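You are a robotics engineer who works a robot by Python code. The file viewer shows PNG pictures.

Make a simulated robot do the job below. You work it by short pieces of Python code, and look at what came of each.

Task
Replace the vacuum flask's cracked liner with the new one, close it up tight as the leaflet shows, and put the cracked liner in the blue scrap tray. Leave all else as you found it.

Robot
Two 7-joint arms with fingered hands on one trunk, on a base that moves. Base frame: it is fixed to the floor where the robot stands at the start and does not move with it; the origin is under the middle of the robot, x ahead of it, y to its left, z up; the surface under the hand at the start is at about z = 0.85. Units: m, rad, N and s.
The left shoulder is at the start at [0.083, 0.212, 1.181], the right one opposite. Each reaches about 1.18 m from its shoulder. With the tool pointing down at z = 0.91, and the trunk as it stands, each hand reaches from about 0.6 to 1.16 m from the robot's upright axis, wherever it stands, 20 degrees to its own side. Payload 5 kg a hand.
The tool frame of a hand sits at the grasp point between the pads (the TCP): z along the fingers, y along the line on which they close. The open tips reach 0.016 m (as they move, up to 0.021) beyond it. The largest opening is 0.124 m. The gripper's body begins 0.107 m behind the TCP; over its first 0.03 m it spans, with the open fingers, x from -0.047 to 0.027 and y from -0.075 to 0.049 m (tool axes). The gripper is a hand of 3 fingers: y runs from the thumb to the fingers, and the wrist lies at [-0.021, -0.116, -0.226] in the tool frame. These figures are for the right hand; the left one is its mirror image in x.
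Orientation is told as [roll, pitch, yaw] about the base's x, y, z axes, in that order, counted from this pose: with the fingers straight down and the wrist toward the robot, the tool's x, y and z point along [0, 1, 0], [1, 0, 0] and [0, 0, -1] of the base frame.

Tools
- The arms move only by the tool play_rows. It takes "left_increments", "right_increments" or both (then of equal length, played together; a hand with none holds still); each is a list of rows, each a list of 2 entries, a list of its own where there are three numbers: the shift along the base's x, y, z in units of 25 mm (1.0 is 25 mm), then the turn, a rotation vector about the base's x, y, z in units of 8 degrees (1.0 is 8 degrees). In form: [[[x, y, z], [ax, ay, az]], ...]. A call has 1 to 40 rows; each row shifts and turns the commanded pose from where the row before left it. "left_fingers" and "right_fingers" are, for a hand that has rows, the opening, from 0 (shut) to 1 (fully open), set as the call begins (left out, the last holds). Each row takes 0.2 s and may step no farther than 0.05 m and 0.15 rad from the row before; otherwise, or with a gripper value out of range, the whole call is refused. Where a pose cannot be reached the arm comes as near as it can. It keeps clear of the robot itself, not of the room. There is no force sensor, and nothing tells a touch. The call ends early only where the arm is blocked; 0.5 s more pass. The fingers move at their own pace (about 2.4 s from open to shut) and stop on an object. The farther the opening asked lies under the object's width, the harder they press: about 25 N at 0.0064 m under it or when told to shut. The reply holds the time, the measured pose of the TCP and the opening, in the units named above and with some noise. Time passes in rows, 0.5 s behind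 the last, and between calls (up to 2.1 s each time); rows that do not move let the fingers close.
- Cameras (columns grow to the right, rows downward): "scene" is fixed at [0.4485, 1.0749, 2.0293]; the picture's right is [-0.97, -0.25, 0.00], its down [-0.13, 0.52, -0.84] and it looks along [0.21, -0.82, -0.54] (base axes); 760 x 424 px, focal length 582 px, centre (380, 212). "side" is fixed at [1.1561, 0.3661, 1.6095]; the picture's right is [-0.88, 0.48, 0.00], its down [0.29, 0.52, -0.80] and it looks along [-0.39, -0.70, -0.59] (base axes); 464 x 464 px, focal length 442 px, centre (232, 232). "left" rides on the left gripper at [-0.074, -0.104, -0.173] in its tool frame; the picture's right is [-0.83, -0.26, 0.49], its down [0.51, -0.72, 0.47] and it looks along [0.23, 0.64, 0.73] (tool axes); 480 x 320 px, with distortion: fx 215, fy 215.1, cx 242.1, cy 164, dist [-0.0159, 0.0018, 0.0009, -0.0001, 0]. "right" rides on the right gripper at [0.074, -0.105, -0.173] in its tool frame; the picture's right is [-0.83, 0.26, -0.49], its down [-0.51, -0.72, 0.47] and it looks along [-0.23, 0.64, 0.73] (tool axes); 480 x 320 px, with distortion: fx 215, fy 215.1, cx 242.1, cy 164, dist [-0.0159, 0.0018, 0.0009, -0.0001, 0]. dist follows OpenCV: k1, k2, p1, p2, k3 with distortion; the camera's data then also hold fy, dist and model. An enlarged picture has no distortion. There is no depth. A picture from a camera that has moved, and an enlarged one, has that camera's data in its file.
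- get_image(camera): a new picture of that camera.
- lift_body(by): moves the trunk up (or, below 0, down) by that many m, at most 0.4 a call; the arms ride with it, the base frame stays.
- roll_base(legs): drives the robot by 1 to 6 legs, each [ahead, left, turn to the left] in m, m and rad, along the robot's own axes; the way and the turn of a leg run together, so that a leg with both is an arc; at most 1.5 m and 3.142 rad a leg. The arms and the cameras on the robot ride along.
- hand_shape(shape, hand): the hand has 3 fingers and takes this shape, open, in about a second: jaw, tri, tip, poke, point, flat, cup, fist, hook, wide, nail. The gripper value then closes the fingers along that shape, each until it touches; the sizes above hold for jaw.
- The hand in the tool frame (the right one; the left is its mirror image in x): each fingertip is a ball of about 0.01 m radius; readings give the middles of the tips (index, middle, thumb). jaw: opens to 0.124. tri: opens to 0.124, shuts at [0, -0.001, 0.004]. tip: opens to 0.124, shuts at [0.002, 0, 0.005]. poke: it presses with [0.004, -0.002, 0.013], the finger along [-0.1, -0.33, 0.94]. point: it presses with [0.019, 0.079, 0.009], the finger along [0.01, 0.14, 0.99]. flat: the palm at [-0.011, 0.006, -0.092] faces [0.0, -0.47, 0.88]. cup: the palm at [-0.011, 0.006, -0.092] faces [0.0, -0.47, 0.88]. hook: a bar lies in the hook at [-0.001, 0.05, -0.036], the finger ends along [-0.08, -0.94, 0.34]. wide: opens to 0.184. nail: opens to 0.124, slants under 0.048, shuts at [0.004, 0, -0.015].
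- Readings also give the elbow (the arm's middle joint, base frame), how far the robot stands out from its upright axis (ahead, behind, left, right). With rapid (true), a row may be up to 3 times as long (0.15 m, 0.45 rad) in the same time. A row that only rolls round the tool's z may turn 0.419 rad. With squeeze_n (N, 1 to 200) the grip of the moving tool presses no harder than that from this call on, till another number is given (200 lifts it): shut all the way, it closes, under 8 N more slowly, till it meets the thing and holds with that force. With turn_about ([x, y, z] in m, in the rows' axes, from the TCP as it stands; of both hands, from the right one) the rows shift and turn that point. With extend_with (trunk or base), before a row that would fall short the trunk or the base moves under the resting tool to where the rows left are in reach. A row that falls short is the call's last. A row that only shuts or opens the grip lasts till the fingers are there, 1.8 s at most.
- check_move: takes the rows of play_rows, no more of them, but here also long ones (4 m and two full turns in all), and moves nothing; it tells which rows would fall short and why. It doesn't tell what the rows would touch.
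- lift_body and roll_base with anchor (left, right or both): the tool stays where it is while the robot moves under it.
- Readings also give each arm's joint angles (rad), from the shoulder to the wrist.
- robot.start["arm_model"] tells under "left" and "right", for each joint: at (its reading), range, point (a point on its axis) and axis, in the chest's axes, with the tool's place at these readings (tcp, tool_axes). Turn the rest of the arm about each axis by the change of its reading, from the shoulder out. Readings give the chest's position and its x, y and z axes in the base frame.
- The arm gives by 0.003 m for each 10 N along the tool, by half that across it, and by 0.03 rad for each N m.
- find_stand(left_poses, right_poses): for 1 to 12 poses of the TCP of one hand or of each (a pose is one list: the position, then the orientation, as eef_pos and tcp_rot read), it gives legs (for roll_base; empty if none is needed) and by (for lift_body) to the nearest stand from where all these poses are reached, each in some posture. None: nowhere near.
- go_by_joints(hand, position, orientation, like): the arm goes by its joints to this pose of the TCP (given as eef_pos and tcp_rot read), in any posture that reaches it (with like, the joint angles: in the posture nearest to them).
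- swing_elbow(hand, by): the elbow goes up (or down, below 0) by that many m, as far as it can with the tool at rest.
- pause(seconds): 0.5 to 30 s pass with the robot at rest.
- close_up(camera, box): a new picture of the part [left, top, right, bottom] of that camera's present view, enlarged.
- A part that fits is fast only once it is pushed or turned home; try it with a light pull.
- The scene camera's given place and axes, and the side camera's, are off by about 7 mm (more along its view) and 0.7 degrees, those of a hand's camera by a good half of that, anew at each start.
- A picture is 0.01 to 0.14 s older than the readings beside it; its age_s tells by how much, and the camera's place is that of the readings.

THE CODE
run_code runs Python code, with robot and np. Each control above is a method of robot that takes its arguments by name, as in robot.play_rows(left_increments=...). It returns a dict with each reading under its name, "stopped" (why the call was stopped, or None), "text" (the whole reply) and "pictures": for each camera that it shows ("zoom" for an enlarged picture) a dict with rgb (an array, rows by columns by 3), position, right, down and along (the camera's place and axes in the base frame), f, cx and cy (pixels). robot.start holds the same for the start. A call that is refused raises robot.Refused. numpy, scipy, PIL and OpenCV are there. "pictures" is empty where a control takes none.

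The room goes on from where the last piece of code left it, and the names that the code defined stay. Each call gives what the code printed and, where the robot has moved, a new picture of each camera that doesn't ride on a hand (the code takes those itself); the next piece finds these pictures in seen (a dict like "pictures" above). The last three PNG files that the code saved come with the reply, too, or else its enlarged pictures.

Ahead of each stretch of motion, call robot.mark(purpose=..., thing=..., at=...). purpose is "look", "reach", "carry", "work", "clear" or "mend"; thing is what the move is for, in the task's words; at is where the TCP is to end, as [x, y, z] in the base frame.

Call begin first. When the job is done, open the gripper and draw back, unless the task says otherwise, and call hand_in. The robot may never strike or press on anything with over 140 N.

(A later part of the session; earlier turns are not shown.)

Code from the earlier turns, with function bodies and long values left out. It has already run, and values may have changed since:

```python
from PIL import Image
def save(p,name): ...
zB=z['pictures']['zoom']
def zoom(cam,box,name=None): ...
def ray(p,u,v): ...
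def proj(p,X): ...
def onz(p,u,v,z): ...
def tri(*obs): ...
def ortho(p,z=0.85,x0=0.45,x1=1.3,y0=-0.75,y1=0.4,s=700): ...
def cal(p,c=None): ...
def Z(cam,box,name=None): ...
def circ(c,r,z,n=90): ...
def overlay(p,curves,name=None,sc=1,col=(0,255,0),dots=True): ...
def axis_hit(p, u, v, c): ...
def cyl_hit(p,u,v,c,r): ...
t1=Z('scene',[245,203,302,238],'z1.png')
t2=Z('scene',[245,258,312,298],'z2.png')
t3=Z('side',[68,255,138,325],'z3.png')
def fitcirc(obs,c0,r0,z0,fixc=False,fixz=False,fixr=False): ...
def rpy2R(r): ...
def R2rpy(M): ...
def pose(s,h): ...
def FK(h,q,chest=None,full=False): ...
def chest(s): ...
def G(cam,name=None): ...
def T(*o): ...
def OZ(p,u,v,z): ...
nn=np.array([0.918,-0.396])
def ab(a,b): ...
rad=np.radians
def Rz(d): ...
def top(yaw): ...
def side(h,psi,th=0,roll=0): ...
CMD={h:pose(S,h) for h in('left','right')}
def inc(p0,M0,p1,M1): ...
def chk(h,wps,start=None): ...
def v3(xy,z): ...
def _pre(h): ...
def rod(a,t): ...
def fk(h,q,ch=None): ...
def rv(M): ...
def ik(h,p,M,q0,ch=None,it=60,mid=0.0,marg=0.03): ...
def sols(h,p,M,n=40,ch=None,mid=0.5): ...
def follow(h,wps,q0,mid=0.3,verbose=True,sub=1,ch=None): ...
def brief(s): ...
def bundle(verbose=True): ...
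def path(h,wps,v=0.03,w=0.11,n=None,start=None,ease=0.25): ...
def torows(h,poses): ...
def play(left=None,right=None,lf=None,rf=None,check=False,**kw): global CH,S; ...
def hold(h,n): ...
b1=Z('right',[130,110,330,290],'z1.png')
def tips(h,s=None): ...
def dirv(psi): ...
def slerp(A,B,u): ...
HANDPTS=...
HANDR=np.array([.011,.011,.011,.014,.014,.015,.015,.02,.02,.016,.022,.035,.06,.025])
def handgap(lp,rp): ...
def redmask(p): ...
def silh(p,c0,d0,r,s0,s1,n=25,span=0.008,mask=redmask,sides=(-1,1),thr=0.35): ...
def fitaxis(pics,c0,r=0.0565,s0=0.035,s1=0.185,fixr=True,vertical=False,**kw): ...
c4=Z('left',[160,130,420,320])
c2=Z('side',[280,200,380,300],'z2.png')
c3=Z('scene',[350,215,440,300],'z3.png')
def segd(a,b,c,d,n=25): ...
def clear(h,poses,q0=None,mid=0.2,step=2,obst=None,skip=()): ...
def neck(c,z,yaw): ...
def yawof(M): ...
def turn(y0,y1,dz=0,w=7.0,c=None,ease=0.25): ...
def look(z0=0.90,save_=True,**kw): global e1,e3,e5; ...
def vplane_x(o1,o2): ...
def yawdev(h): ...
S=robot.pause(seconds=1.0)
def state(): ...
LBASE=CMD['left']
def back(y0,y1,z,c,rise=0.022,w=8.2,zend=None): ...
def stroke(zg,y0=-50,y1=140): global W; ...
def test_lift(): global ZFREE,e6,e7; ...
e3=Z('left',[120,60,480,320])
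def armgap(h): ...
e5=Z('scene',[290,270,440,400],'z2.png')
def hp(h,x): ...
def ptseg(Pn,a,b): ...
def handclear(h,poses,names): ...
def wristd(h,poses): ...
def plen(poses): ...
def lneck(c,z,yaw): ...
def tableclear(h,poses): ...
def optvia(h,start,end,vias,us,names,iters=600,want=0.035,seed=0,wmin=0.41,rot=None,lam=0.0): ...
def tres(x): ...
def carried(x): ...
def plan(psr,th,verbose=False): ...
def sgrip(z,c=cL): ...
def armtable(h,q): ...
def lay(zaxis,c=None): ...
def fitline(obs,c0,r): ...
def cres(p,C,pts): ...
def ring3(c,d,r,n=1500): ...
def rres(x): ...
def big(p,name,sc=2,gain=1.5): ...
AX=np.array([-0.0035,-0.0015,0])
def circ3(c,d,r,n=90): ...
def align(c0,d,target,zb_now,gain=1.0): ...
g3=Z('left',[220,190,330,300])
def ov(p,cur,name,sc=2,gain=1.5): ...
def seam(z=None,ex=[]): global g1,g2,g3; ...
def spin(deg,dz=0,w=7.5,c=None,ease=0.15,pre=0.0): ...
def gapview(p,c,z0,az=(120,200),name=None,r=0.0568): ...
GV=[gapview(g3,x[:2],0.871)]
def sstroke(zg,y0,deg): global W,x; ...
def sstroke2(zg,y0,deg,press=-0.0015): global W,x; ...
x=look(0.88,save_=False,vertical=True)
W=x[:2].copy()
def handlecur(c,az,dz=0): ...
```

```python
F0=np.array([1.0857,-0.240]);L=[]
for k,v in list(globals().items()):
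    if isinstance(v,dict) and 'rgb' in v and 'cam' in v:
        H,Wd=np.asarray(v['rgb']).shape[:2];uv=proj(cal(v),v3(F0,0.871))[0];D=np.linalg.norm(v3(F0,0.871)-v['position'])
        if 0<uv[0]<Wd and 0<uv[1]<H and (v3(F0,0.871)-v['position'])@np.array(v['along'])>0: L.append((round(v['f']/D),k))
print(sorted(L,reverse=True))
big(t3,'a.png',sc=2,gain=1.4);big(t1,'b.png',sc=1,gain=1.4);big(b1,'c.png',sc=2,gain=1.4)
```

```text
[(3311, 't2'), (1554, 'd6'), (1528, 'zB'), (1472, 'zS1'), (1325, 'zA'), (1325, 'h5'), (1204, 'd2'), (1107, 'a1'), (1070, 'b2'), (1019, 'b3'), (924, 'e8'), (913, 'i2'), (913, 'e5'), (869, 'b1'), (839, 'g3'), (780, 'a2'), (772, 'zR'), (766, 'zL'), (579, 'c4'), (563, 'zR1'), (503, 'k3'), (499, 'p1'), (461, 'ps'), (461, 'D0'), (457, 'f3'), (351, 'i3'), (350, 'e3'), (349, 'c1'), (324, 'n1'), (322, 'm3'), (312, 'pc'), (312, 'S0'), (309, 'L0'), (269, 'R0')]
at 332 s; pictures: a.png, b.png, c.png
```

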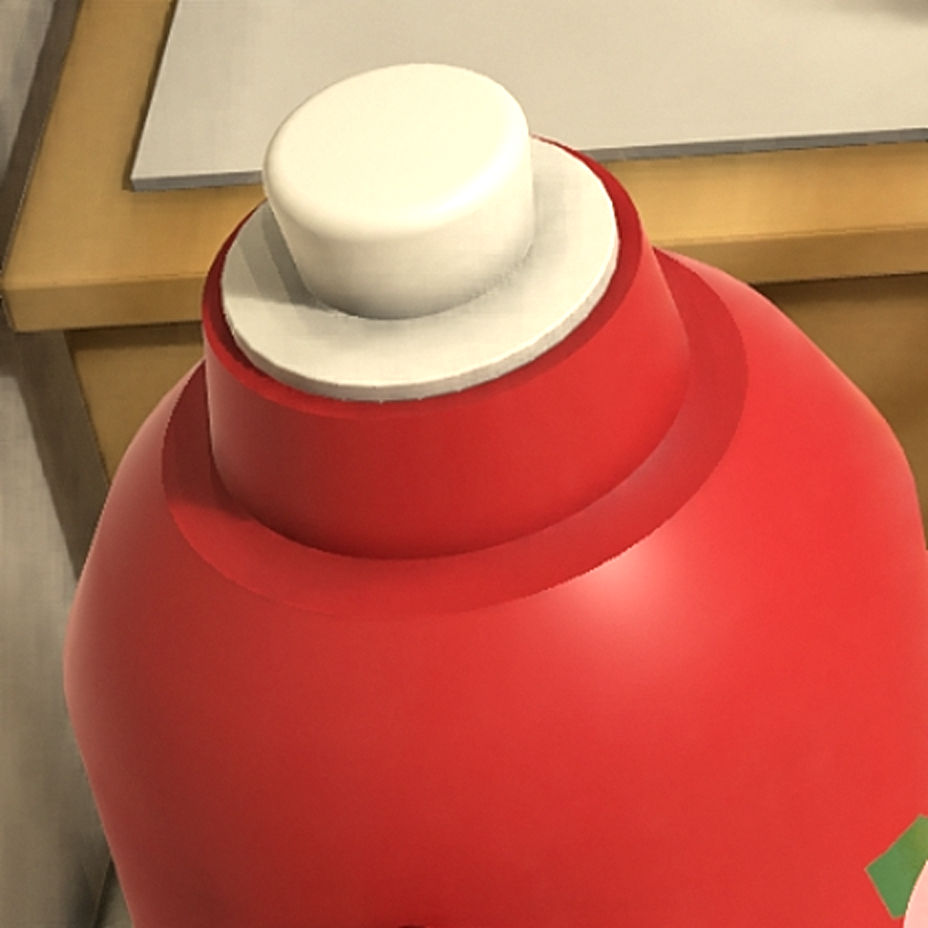

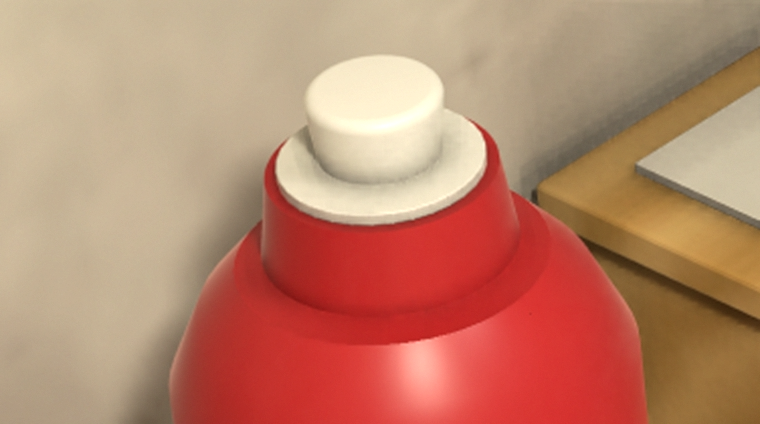

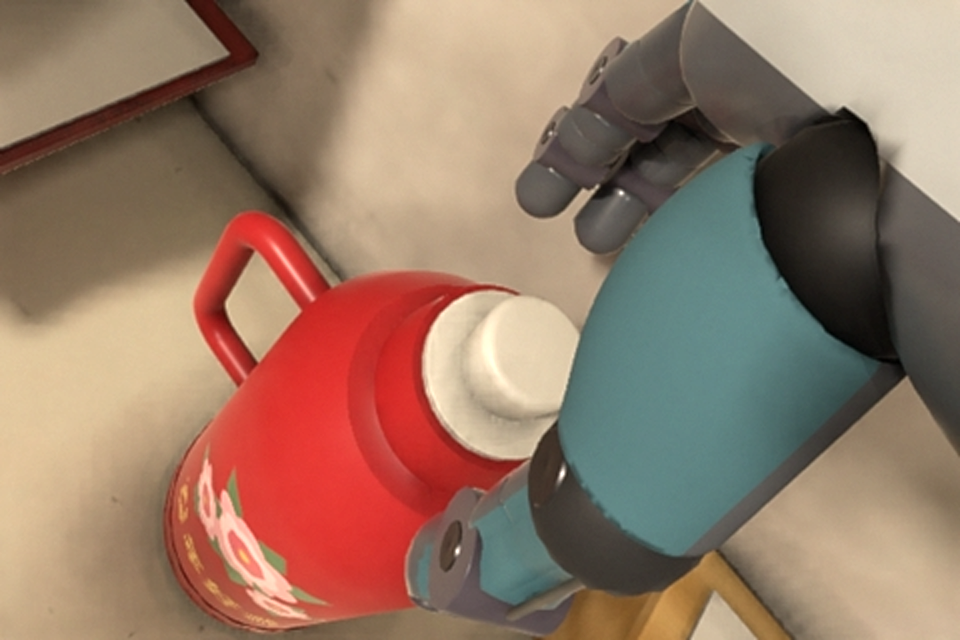

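```python
big(t2,'a.png',sc=1,gain=1.5);big(zB,'b.png',sc=2,gain=1.4)
g2=Z('scene',[360,315,420,355])
Image.fromarray(np.hstack([gapview(t2,F0,0.871,az=(75,155)),gapview(g2,W,0.871,az=(65,145))])).save('c.png')
```

```text
at 332 s; pictures: a.png, b.png, c.png
```

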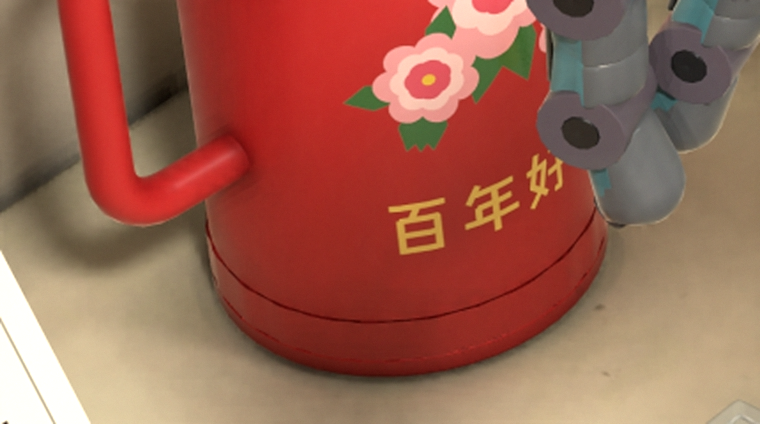

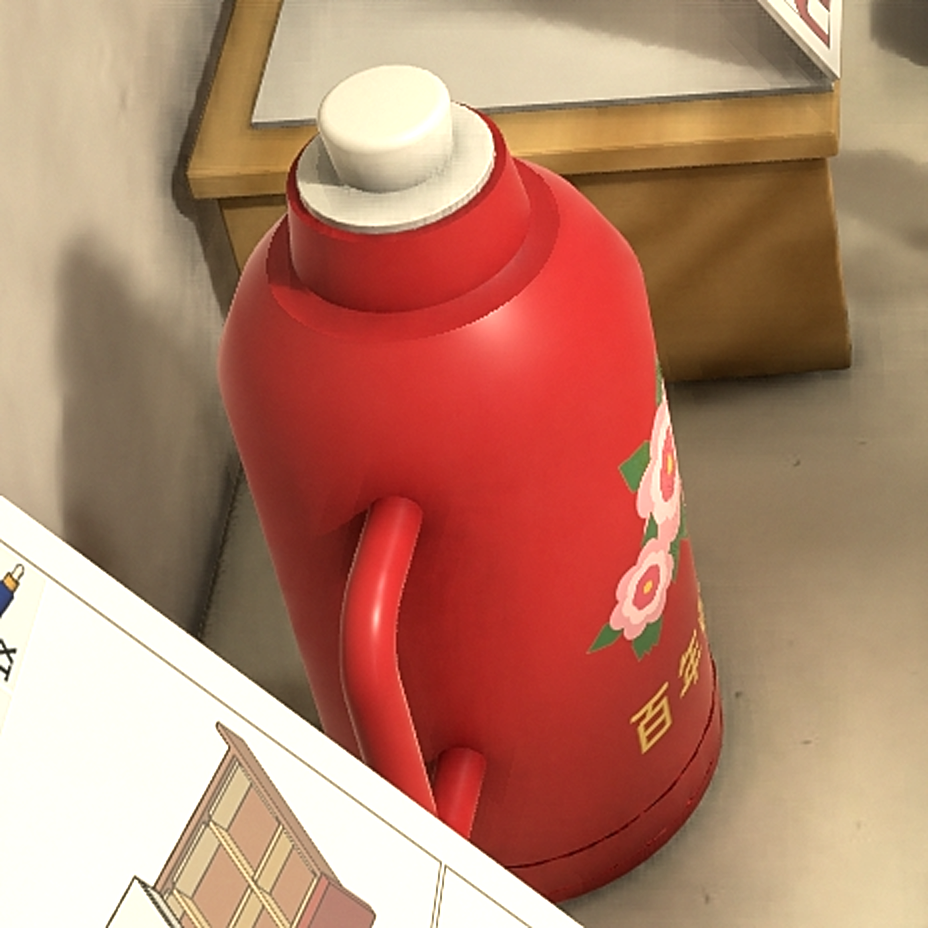

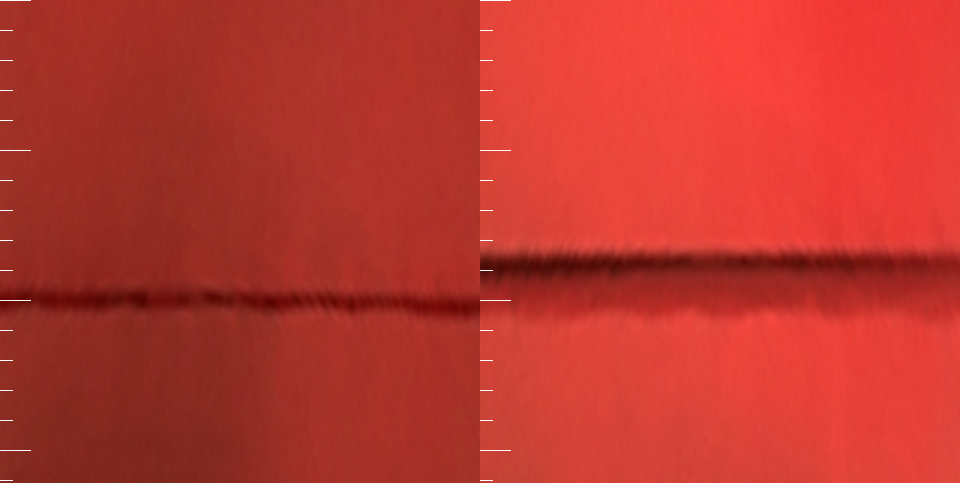

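```python
W=np.array([0.7026,-0.0905])
sstroke2(1.040,131,-183)
seam()
GV.append(gapview(g3,W,0.871));Image.fromarray(np.hstack(GV[-2:]+[gapview(g2,W,0.871,az=(65,145))])).save('c.png')
```

```text
t 338.0 stopped None
left [ 0.5963 -0.0196  0.9063] [-90.1   3.9  55.1] open 0.141 q [0.553, 0.323, -0.813, 2.339, -0.979, -1.103, 2.59] el [0.1089, 0.3375, 0.7082]
right [ 0.7    -0.0912  1.0365] [  0.   -0.2 130.6] open 0.1375 q [2.204, 0.663, -1.487, 1.529, 2.262, -1.58, -1.361] el [0.4817, -0.4779, 1.2001]
chest [0.068, 0.0006, 1.1786] [0.5292, -0.0001, 0.8485] base [-0.0024, -0.0, 0.003]
["right joints allow a turn about the tool's z of: [4.538, -1.745]"]
right dev mm [ 1.   0.5 -3.5] deg [ 0.1  0.1 -0.4] tips [[0.0092, 0.0777, -0.0001], [-0.0158, 0.0788, 0.0007], [0.001, -0.0793, -0.0022]]
t 340.2 stopped None
left [ 0.5962 -0.0194  0.9063] [-90.1   3.9  55.1] open 0.141 q [0.553, 0.323, -0.813, 2.339, -0.979, -1.103, 2.59] el [0.1089, 0.3375, 0.7082]
right [ 0.6997 -0.0909  1.0367] [  0.    0.3 130.6] open 0.106 q [2.206, 0.663, -1.487, 1.532, 2.258, -1.578, -1.358] el [0.4831, -0.4749, 1.2027]
chest [0.0678, 0.0008, 1.1786] [0.5291, 0.0001, 0.8486] base [-0.0024, -0.0, 0.003]
["right joints allow a turn about the tool's z of: [4.538, -1.745]"]
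right dev mm [ 0.7  0.8 -3.3] deg [-0.2 -0.2 -0.4] tips [[0.0087, 0.0589, 0.0053], [-0.0163, 0.0597, 0.005], [0.0002, -0.068, 0.0028]]
dev 0.13 -0.42 L [[-0.0091, 0.0795, -0.0012], [0.0159, 0.0804, 0.0002], [-0.0006, -0.0801, -0.0027]] R [[0.0087, 0.0589, 0.0053], [-0.0163, 0.0597, 0.005], [0.0002, -0.068, 0.0028]]
t 346.3 stopped None
left [ 0.596  -0.0195  0.9065] [-90.1   3.9  55.1] open 0.141 q [0.557, 0.323, -0.813, 2.34, -0.977, -1.107, 2.587] el [0.1098, 0.3381, 0.7039]
right [ 0.707  -0.0897  1.0346] [  0.1   0.4 -52.3] open 0.1063 q [2.52, 0.545, -1.827, 1.946, 1.363, -1.81, 2.227] el [0.4837, -0.429, 1.3211]
chest [0.0667, 0.0005, 1.1771] [0.5301, 0.0, 0.848] base [-0.0024, -0.0, 0.003]
["right joints allow a turn about the tool's z of: [1.222, -4.887]"]
right dev mm [ 0.7 -0.2 -1.9] deg [ 0.4  0.2 -0.3] tips [[0.0073, 0.058, 0.0046], [-0.0167, 0.0586, 0.0046], [0.0008, -0.0697, 0.0029]]
dev 0.13 -0.31 L [[-0.0091, 0.0795, -0.0012], [0.0159, 0.0804, 0.0002], [-0.0006, -0.0801, -0.0027]] R [[0.0073, 0.058, 0.0046], [-0.0167, 0.0586, 0.0046], [0.0008, -0.0697, 0.0029]]
descent -0.0020999999999999908
axis at z=0.880: [ 0.7023 -0.0881] tilt deg [0.33 0.05] r 0.0565 {('side', -1): (15, 0.18), ('side', 1): (20, -0.23), ('scene', -1): (25, -0.6), ('scene', 1): (19, -0.08), ('left', 1): (10, 0.09), ('left', -1): (21, 0.74)}
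at 346 s; pictures: scene, side, a.png, b.png, c.png
```

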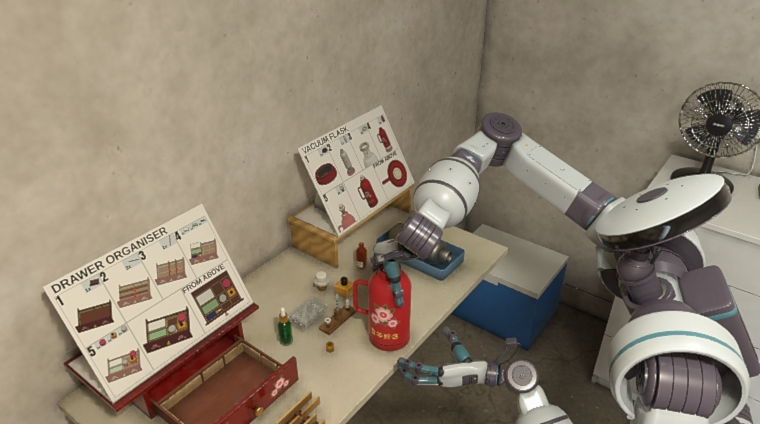

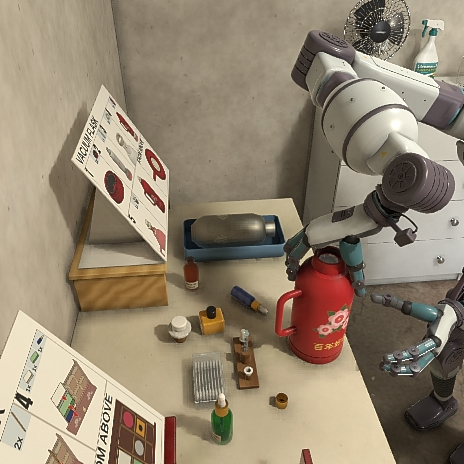

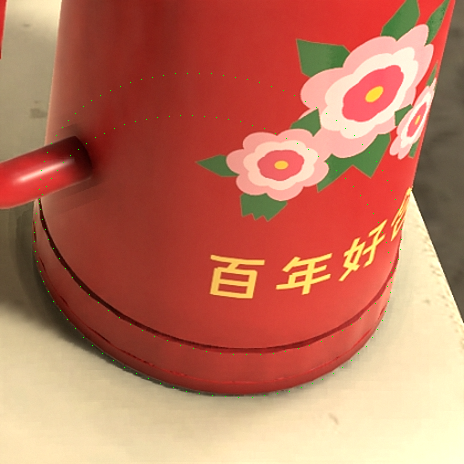

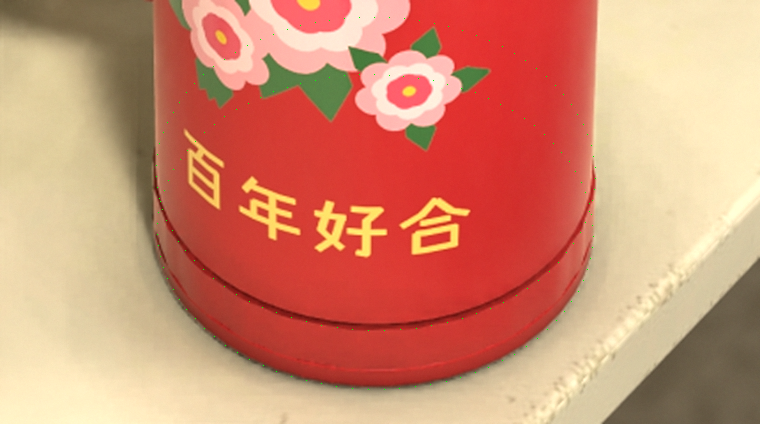

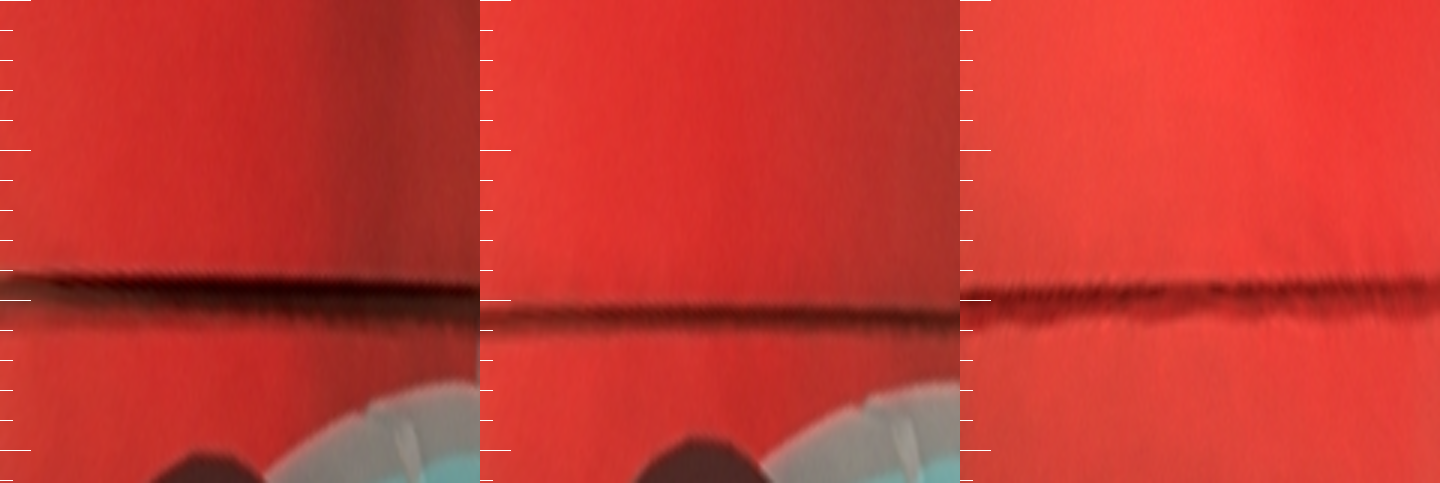

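```python
p,M=CMD['right'];Wc=(p+M@AX)[:2]
ZL=1.0865
N=27;t=(np.arange(N)+1)/N
sm=lambda s:(lambda u:u*u*(3-2*u))(np.clip(s,0,1))
tt=(np.arange(N-3)+0.5)/(N-3);vel=np.minimum(1,np.minimum(tt,1-tt)/0.17);u=np.r_[0,0,0,np.cumsum(vel)/vel.sum()]
tgt=np.array([0.7030,-0.0905])
rp=[neck(Wc+(tgt-Wc)*ui,p[2]+(ZL-p[2])*sm(ti/0.4),-52+(108+52)*ui) for ti,ui in zip(t,u)]
print([ (round(q[2],4),round(yawof(Mq))) for q,Mq in rp])
tx=play(right=rp,check=True)
if 'every row is in reach' in tx:
    robot.mark(purpose='carry',thing="vacuum flask, up into the left hand's reach for tightening",at=[float(v) for v in rp[-1][0]])
    play(right=rp);state()
    x=look(0.925,save_=True)
```

```text
[(np.float64(1.0377), -52), (np.float64(1.041), -52), (np.float64(1.0459), -52), (np.float64(1.052), -51), (np.float64(1.0587), -48), (np.float64(1.0656), -43), (np.float64(1.0723), -36), (np.float64(1.0782), -28), (np.float64(1.0828), -20), (np.float64(1.0857), -12), (np.float64(1.0865), -4), (np.float64(1.0865), 4), (np.float64(1.0865), 12), (np.float64(1.0865), 20), (np.float64(1.0865), 28), (np.float64(1.0865), 36), (np.float64(1.0865), 44), (np.float64(1.0865), 52), (np.float64(1.0865), 60), (np.float64(1.0865), 68), (np.float64(1.0865), 76), (np.float64(1.0865), 84), (np.float64(1.0865), 92), (np.float64(1.0865), 99), (np.float64(1.0865), 104), (np.float64(1.0865), 107), (np.float64(1.0865), 108)]
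27 rows: every row is in reach
right fingertips at the last pose, as now bent (base frame): [[0.674, -0.037, 1.077], [0.697, -0.03, 1.077], [0.72, -0.157, 1.079]]
t 352.1 stopped None
left [ 0.5967 -0.0196  0.906 ] [-90.1   3.9  55.1] open 0.141 q [0.55, 0.325, -0.813, 2.335, -0.983, -1.101, 2.595] el [0.1075, 0.3448, 0.7112]
right [ 0.6997 -0.0903  1.0816] [ -0.1   0.  107.3] open 0.1073 q [2.244, 0.745, -1.449, 1.628, 2.201, -1.395, -0.974] el [0.4589, -0.5052, 1.2188]
chest [0.0678, 0.0002, 1.1787] [0.5279, -0.0001, 0.8493] base [-0.0024, -0.0, 0.003]
["right joints allow a turn about the tool's z of: [4.189, -2.094]"]
right dev mm [ 0.5 -0.1 -4.9] deg [ 0.  -0.1 -0.7] tips [[0.0073, 0.058, 0.0046], [-0.0167, 0.0586, 0.0046], [-0.0002, -0.0693, 0.0032]]
dev 0.13 -0.74 L [[-0.0091, 0.0795, -0.0012], [0.0159, 0.0804, 0.0002], [-0.0006, -0.0801, -0.0027]] R [[0.0073, 0.058, 0.0046], [-0.0167, 0.0586, 0.0046], [-0.0002, -0.0693, 0.0032]]
axis at z=0.925: [ 0.7035 -0.0902] tilt deg [ 0.33 -0.66] r 0.0565 {('side', -1): (13, 0.02), ('side', 1): (25, -0.2), ('scene', -1): (22, -0.81), ('scene', 1): (25, -0.09), ('left', -1): (19, 0.14), ('left', 1): (22, -0.25)}
at 352 s; pictures: scene, side, z1.png, z2.png, z3.png
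```

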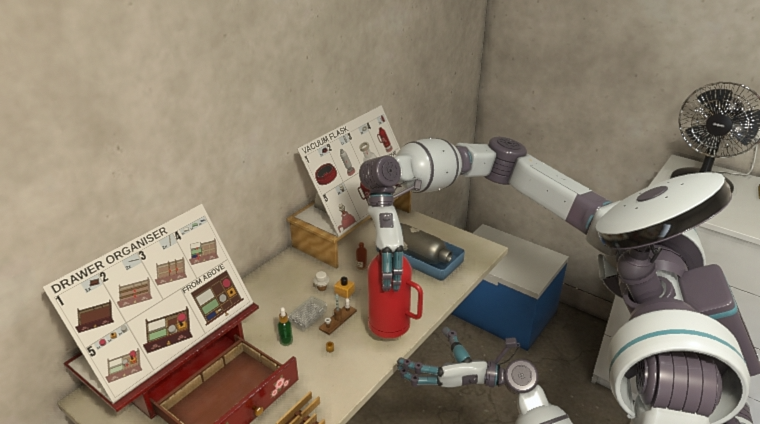

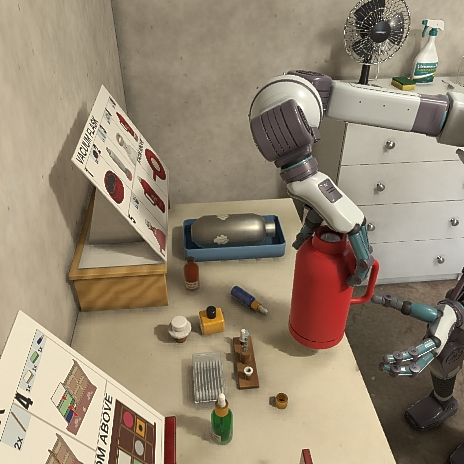

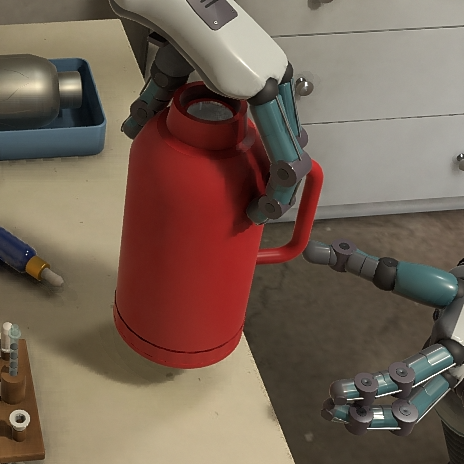

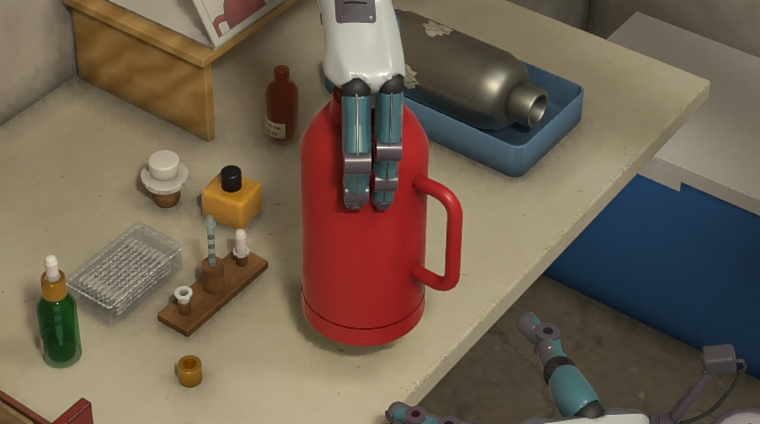

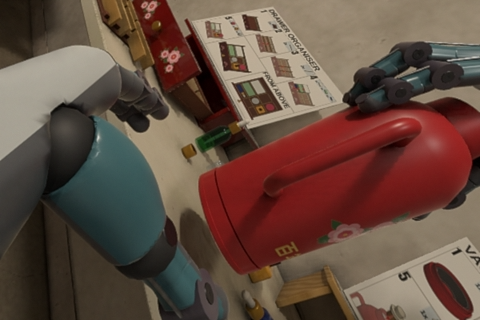

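```python
W=x[:2].copy()
g1=Z('side',[283,295,353,365]);g2=Z('scene',[360,305,420,345]);g3=Z('left',[240,170,360,300])
cur=[circ(W,0.0575,0.8965),circ(W,0.0575,0.9175),handlecur(W,155,0.048)]
ov(g1,cur,'a.png',sc=1);ov(g3,cur,'b.png')
Image.fromarray(np.hstack([gapview(g3,W,0.918),gapview(g2,W,0.918,az=(65,145)),gapview(g1,W,0.918,az=(5,85))])).save('c.png')
print(HANDPTS['left'])
H=hp('left',LBASE);print(np.round(np.c_[H,H[:,2]+HANDR,np.linalg.norm(H[:,:2]-W,axis=1)],3))
```

```text
[[-0.009  0.09   0.004]
 [ 0.016  0.09   0.005]
 [-0.    -0.09   0.002]
 [-0.01   0.07  -0.045]
 [ 0.017  0.092 -0.05 ]
 [-0.015  0.04  -0.1  ]
 [ 0.015  0.046 -0.1  ]
 [ 0.022  0.    -0.11 ]
 [-0.01   0.    -0.11 ]
 [-0.005 -0.06  -0.06 ]
 [-0.015 -0.035 -0.117]
 [ 0.021 -0.05  -0.15 ]
 [ 0.021 -0.116 -0.226]
 [-0.074 -0.105 -0.173]]
[[ 0.736 -0.052  0.912  0.923  0.051]
 [ 0.736 -0.053  0.887  0.898  0.049]
 [ 0.673 -0.139  0.911  0.922  0.058]
 [ 0.695 -0.025  0.913  0.927  0.066]
 [ 0.701 -0.007  0.885  0.899  0.083]
 [ 0.643 -0.003  0.919  0.934  0.106]
 [ 0.646  0.     0.889  0.904  0.107]
 [ 0.611 -0.032  0.885  0.905  0.109]
 [ 0.612 -0.03   0.917  0.937  0.109]
 [ 0.627 -0.096  0.915  0.931  0.077]
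 [ 0.587 -0.055  0.924  0.946  0.122]
 [ 0.55  -0.05   0.889  0.924  0.159]
 [ 0.45  -0.06   0.894  0.954  0.256]
 [ 0.503 -0.076  0.988  1.013  0.201]]
at 352 s; pictures: a.png, b.png, c.png
```

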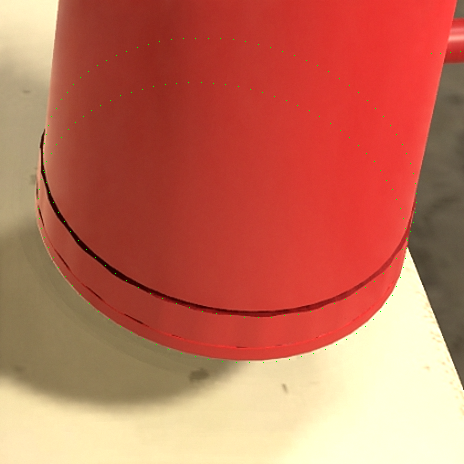

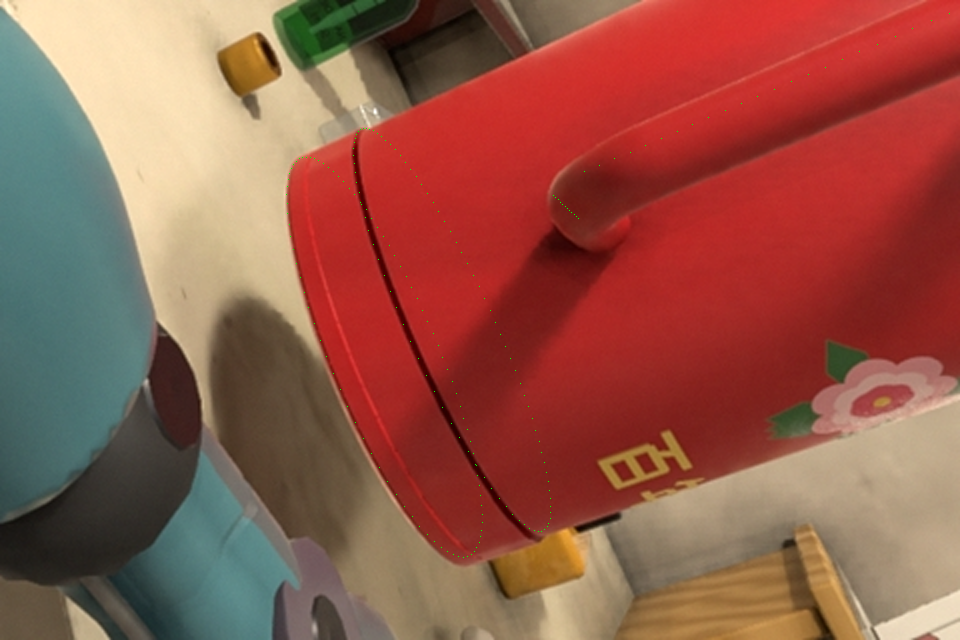

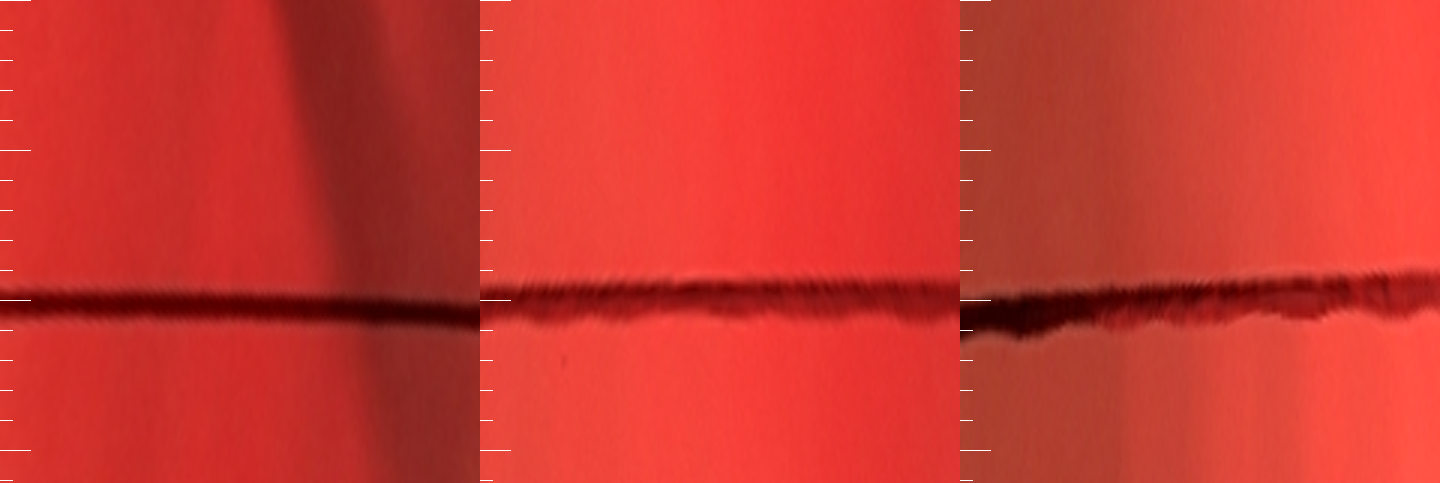

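```python
LB=(np.array([0.7022,-0.0880,0.9062]),LBASE[1])
lp=path('left',[LB],v=0.022,ease=0.3)
robot.mark(purpose='reach',thing="vacuum flask's base, to hold it",at=[float(v) for v in LB[0]])
play(left=lp);state()
tp=tips('left');print(np.round(tp,4),np.round(np.linalg.norm(tp[:,:2]-W,axis=1),4))
g1=Z('side',[275,275,385,385],'a.png');g2=Z('scene',[350,295,440,365],'b.png');g3=G('left','c.png')
x=fitaxis([Z('side',[270,190,410,390]),Z('scene',[330,220,460,365])],v3(W,0.925),s0=0.03,s1=0.17)
```

```text
t 354.4 stopped None
left [ 0.7028 -0.0893  0.9056] [-90.1   3.8  55.1] open 0.141 q [0.752, 0.155, -0.806, 2.072, -0.925, -1.072, 2.581] el [0.2021, 0.2606, 0.7037]
right [ 0.6997 -0.0902  1.0816] [ -0.1   0.  107.3] open 0.1073 q [2.248, 0.745, -1.447, 1.628, 2.201, -1.396, -0.97] el [0.4581, -0.5089, 1.2163]
chest [0.069, 0.0004, 1.1795] [0.5297, -0.0001, 0.8482] base [-0.0024, -0.0, 0.003]
["left joints allow a turn about the tool's z of: [6.283, -1.92]"]
left dev mm [ 0.6 -1.3 -0.6] deg [-0.1 -0.1  0.1] tips [[-0.0091, 0.0795, -0.0012], [0.0159, 0.0804, 0.0002], [-0.0006, -0.0801, -0.0027]]
dev 0.13 -0.74 L [[-0.0091, 0.0795, -0.0012], [0.0159, 0.0804, 0.0002], [-0.0006, -0.0801, -0.0027]] R [[0.0073, 0.058, 0.0046], [-0.0167, 0.0586, 0.0046], [-0.0002, -0.0693, 0.0032]]
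[[ 0.7475 -0.023   0.9094]
 [ 0.7483 -0.0245  0.8844]
 [ 0.6549 -0.1533  0.9116]] [0.0803 0.0795 0.0796]
axis at z=0.925: [ 0.7038 -0.0901] tilt deg [ 0.22 -0.57] r 0.0565 {('side', -1): (13, 0.08), ('side', 1): (25, 0.02), ('scene', -1): (22, -0.57), ('scene', 1): (25, -0.2)}
at 355 s; pictures: scene, side, a.png, b.png, c.png
```

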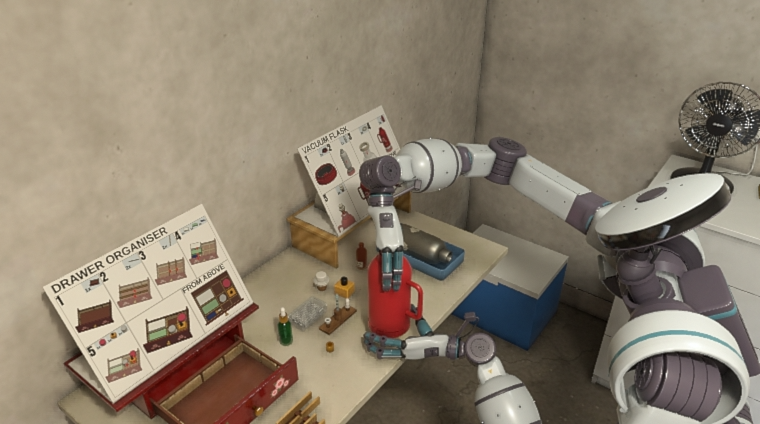

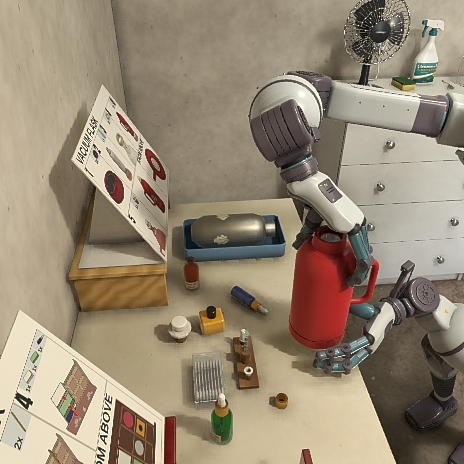

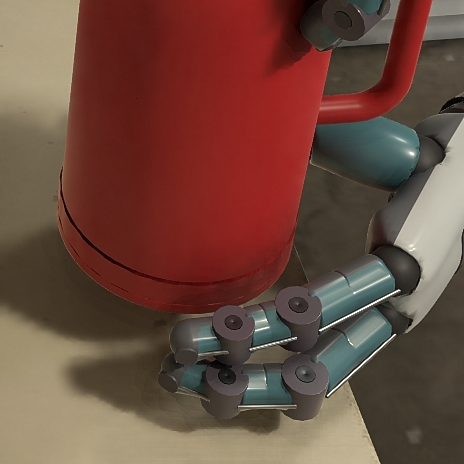

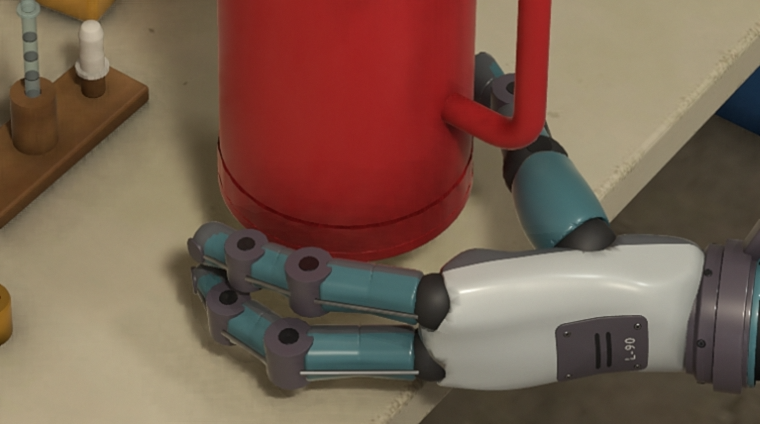

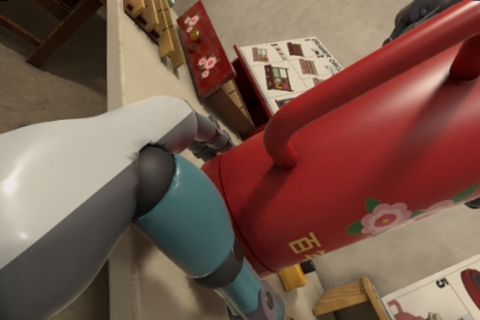

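```python
robot.mark(purpose='work',thing="vacuum flask's base, hold it for tightening",at=[float(v) for v in LB[0]])
play(left=hold('left',1),lf=0.0,squeeze_n=200);state()
tp=tips('left');print(np.round(tp,4),np.round(np.linalg.norm(tp[:,:2]-W,axis=1),4))
g1=Z('side',[275,275,385,385],'a.png');g2=Z('scene',[350,295,440,365],'b.png');g3=G('left','c.png')
x=fitaxis([Z('side',[270,190,410,390]),Z('scene',[330,220,460,365])],v3(W,0.925),s0=0.03,s1=0.17)
```

```text
t 356.0 stopped None
left [ 0.7031 -0.0891  0.9052] [-90.1   3.8  55.1] open 0.1149 q [0.752, 0.155, -0.805, 2.072, -0.923, -1.072, 2.581] el [0.2021, 0.2606, 0.7037]
right [ 0.6997 -0.0903  1.0816] [ -0.1   0.  107.3] open 0.1063 q [2.248, 0.745, -1.447, 1.628, 2.203, -1.396, -0.97] el [0.4581, -0.5089, 1.2163]
chest [0.069, 0.0004, 1.1795] [0.5297, 0.0, 0.8482] base [-0.0024, -0.0, 0.003]
["left joints allow a turn about the tool's z of: [6.283, -1.92]"]
left dev mm [ 0.9 -1.1 -1. ] deg [-0.1 -0.1  0.1] tips [[-0.0077, 0.0683, 0.0049], [0.0146, 0.0571, 0.0041], [0.0, -0.0732, 0.0023]]
dev 0.13 -0.74 L [[-0.0077, 0.0683, 0.0049], [0.0146, 0.0571, 0.0041], [0.0, -0.0732, 0.0023]] R [[0.008, 0.0571, 0.0057], [-0.0167, 0.0586, 0.0046], [-0.0008, -0.0695, 0.0032]]
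[[ 0.7464 -0.0356  0.9083]
 [ 0.7385 -0.0455  0.8868]
 [ 0.6632 -0.1503  0.9101]] [0.0694 0.0567 0.0724]
axis at z=0.925: [ 0.7047 -0.0911] tilt deg [ 0.12 -0.44] r 0.0565 {('side', -1): (12, 0.16), ('side', 1): (25, 0.02), ('scene', -1): (22, -0.45), ('scene', 1): (24, -0.3)}
at 358 s; pictures: scene, side, a.png, b.png, c.png
```

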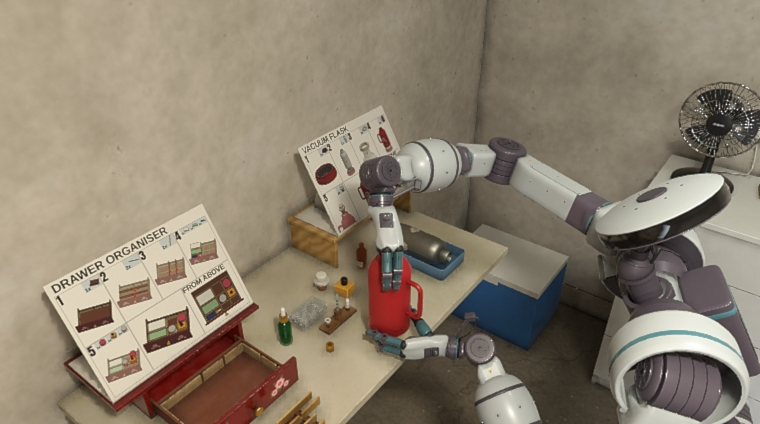

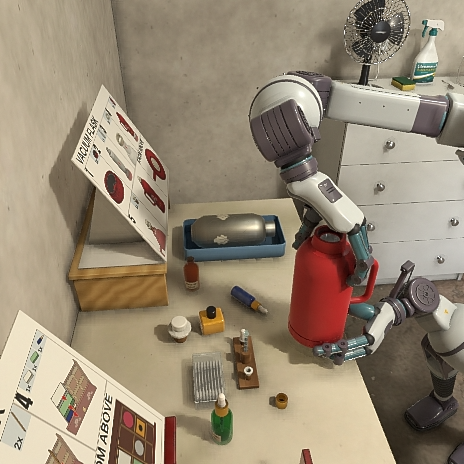

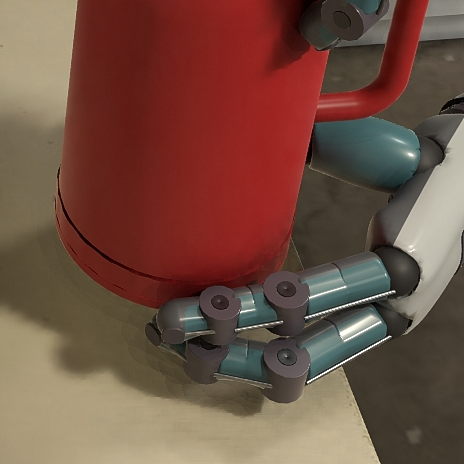

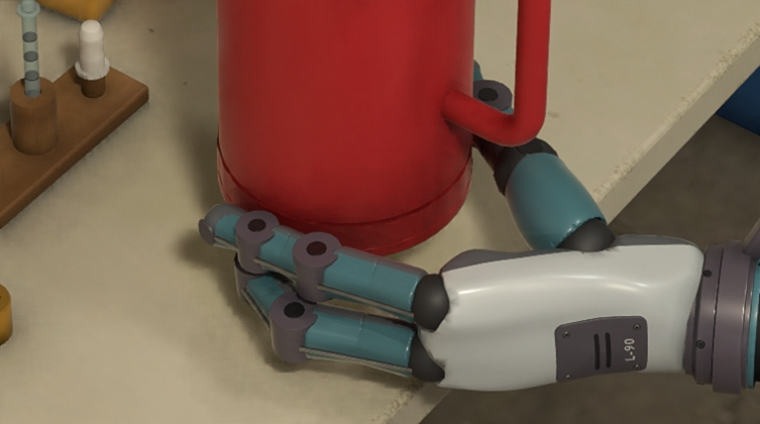

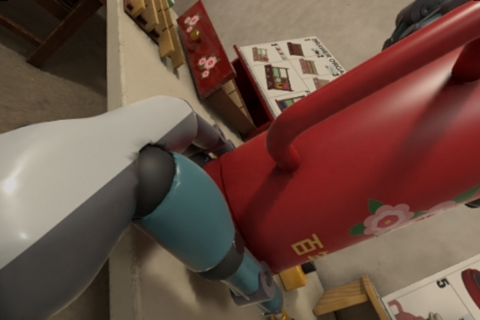

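```python
CC=np.array([0.7043,-0.0921])
robot.mark(purpose='work',thing="vacuum flask's shell, screw it tight",at=[float(CC[0]),float(CC[1]),1.085])
def tw(deg,w=6.0):
    play(right=spin(deg,dz=0.004*deg/360,c=CC,w=w,ease=0.25));state()
    global g1,g2,g3
    g1=Z('side',[280,290,360,370]);g2=Z('scene',[355,300,425,350]);g3=Z('left',[190,110,350,300])
    pics=[Z('side',[270,190,410,390]),Z('scene',[330,220,460,365])]
    xx=fitaxis(pics,v3(W,0.925),s0=0.03,s1=0.17)
    big(g1,'a.png',sc=2,gain=1.6);big(g2,'b.png',sc=1,gain=1.6)
    GV.append(gapview(g1,xx[:2],0.918,az=(0,80)));Image.fromarray(np.hstack(GV[-3:])).save('c.png')
    print('yaw cmd',yawof(CMD['right'][1]))
GV.append(gapview(g1,x[:2],0.918,az=(0,80)))
tw(-80)
```

```text
t 361.7 stopped None
left [ 0.7023 -0.0894  0.9029] [-90.2   3.7  55. ] open 0.081 q [0.756, 0.159, -0.806, 2.073, -0.923, -1.072, 2.581] el [0.204, 0.2597, 0.7077]
right [ 0.7067 -0.087   1.082 ] [ 0.2 -0.2 27.8] open 0.1063 q [2.512, 0.857, -1.719, 2.025, 1.424, -1.093, 0.773] el [0.4, -0.5522, 1.2895]
chest [0.0683, -0.0009, 1.1772] [0.5307, -0.0001, 0.8476] base [-0.0024, -0.0, 0.003]
["right joints allow a turn about the tool's z of: [2.793, -3.491]"]
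right dev mm [ 1.4 -0.3 -3.6] deg [ 0.3 -0.  -0.2] tips [[0.008, 0.0571, 0.0057], [-0.0152, 0.0583, 0.0052], [-0.0007, -0.0694, 0.003]]
dev 0.02 -0.21 L [[-0.0096, 0.0644, 0.0049], [0.0146, 0.0023, 0.0022], [0.0001, -0.0651, 0.0046]] R [[0.008, 0.0571, 0.0057], [-0.0152, 0.0583, 0.0052], [-0.0007, -0.0694, 0.003]]
axis at z=0.925: [ 0.7065 -0.0904] tilt deg [-0.72 -0.02] r 0.0565 {('side', 1): (21, -0.02), ('side', -1): (15, -0.02), ('scene', -1): (16, -0.62), ('scene', 1): (16, -0.19)}
yaw cmd 27.999999999999996
at 362 s; pictures: scene, side, a.png, b.png, c.png
```

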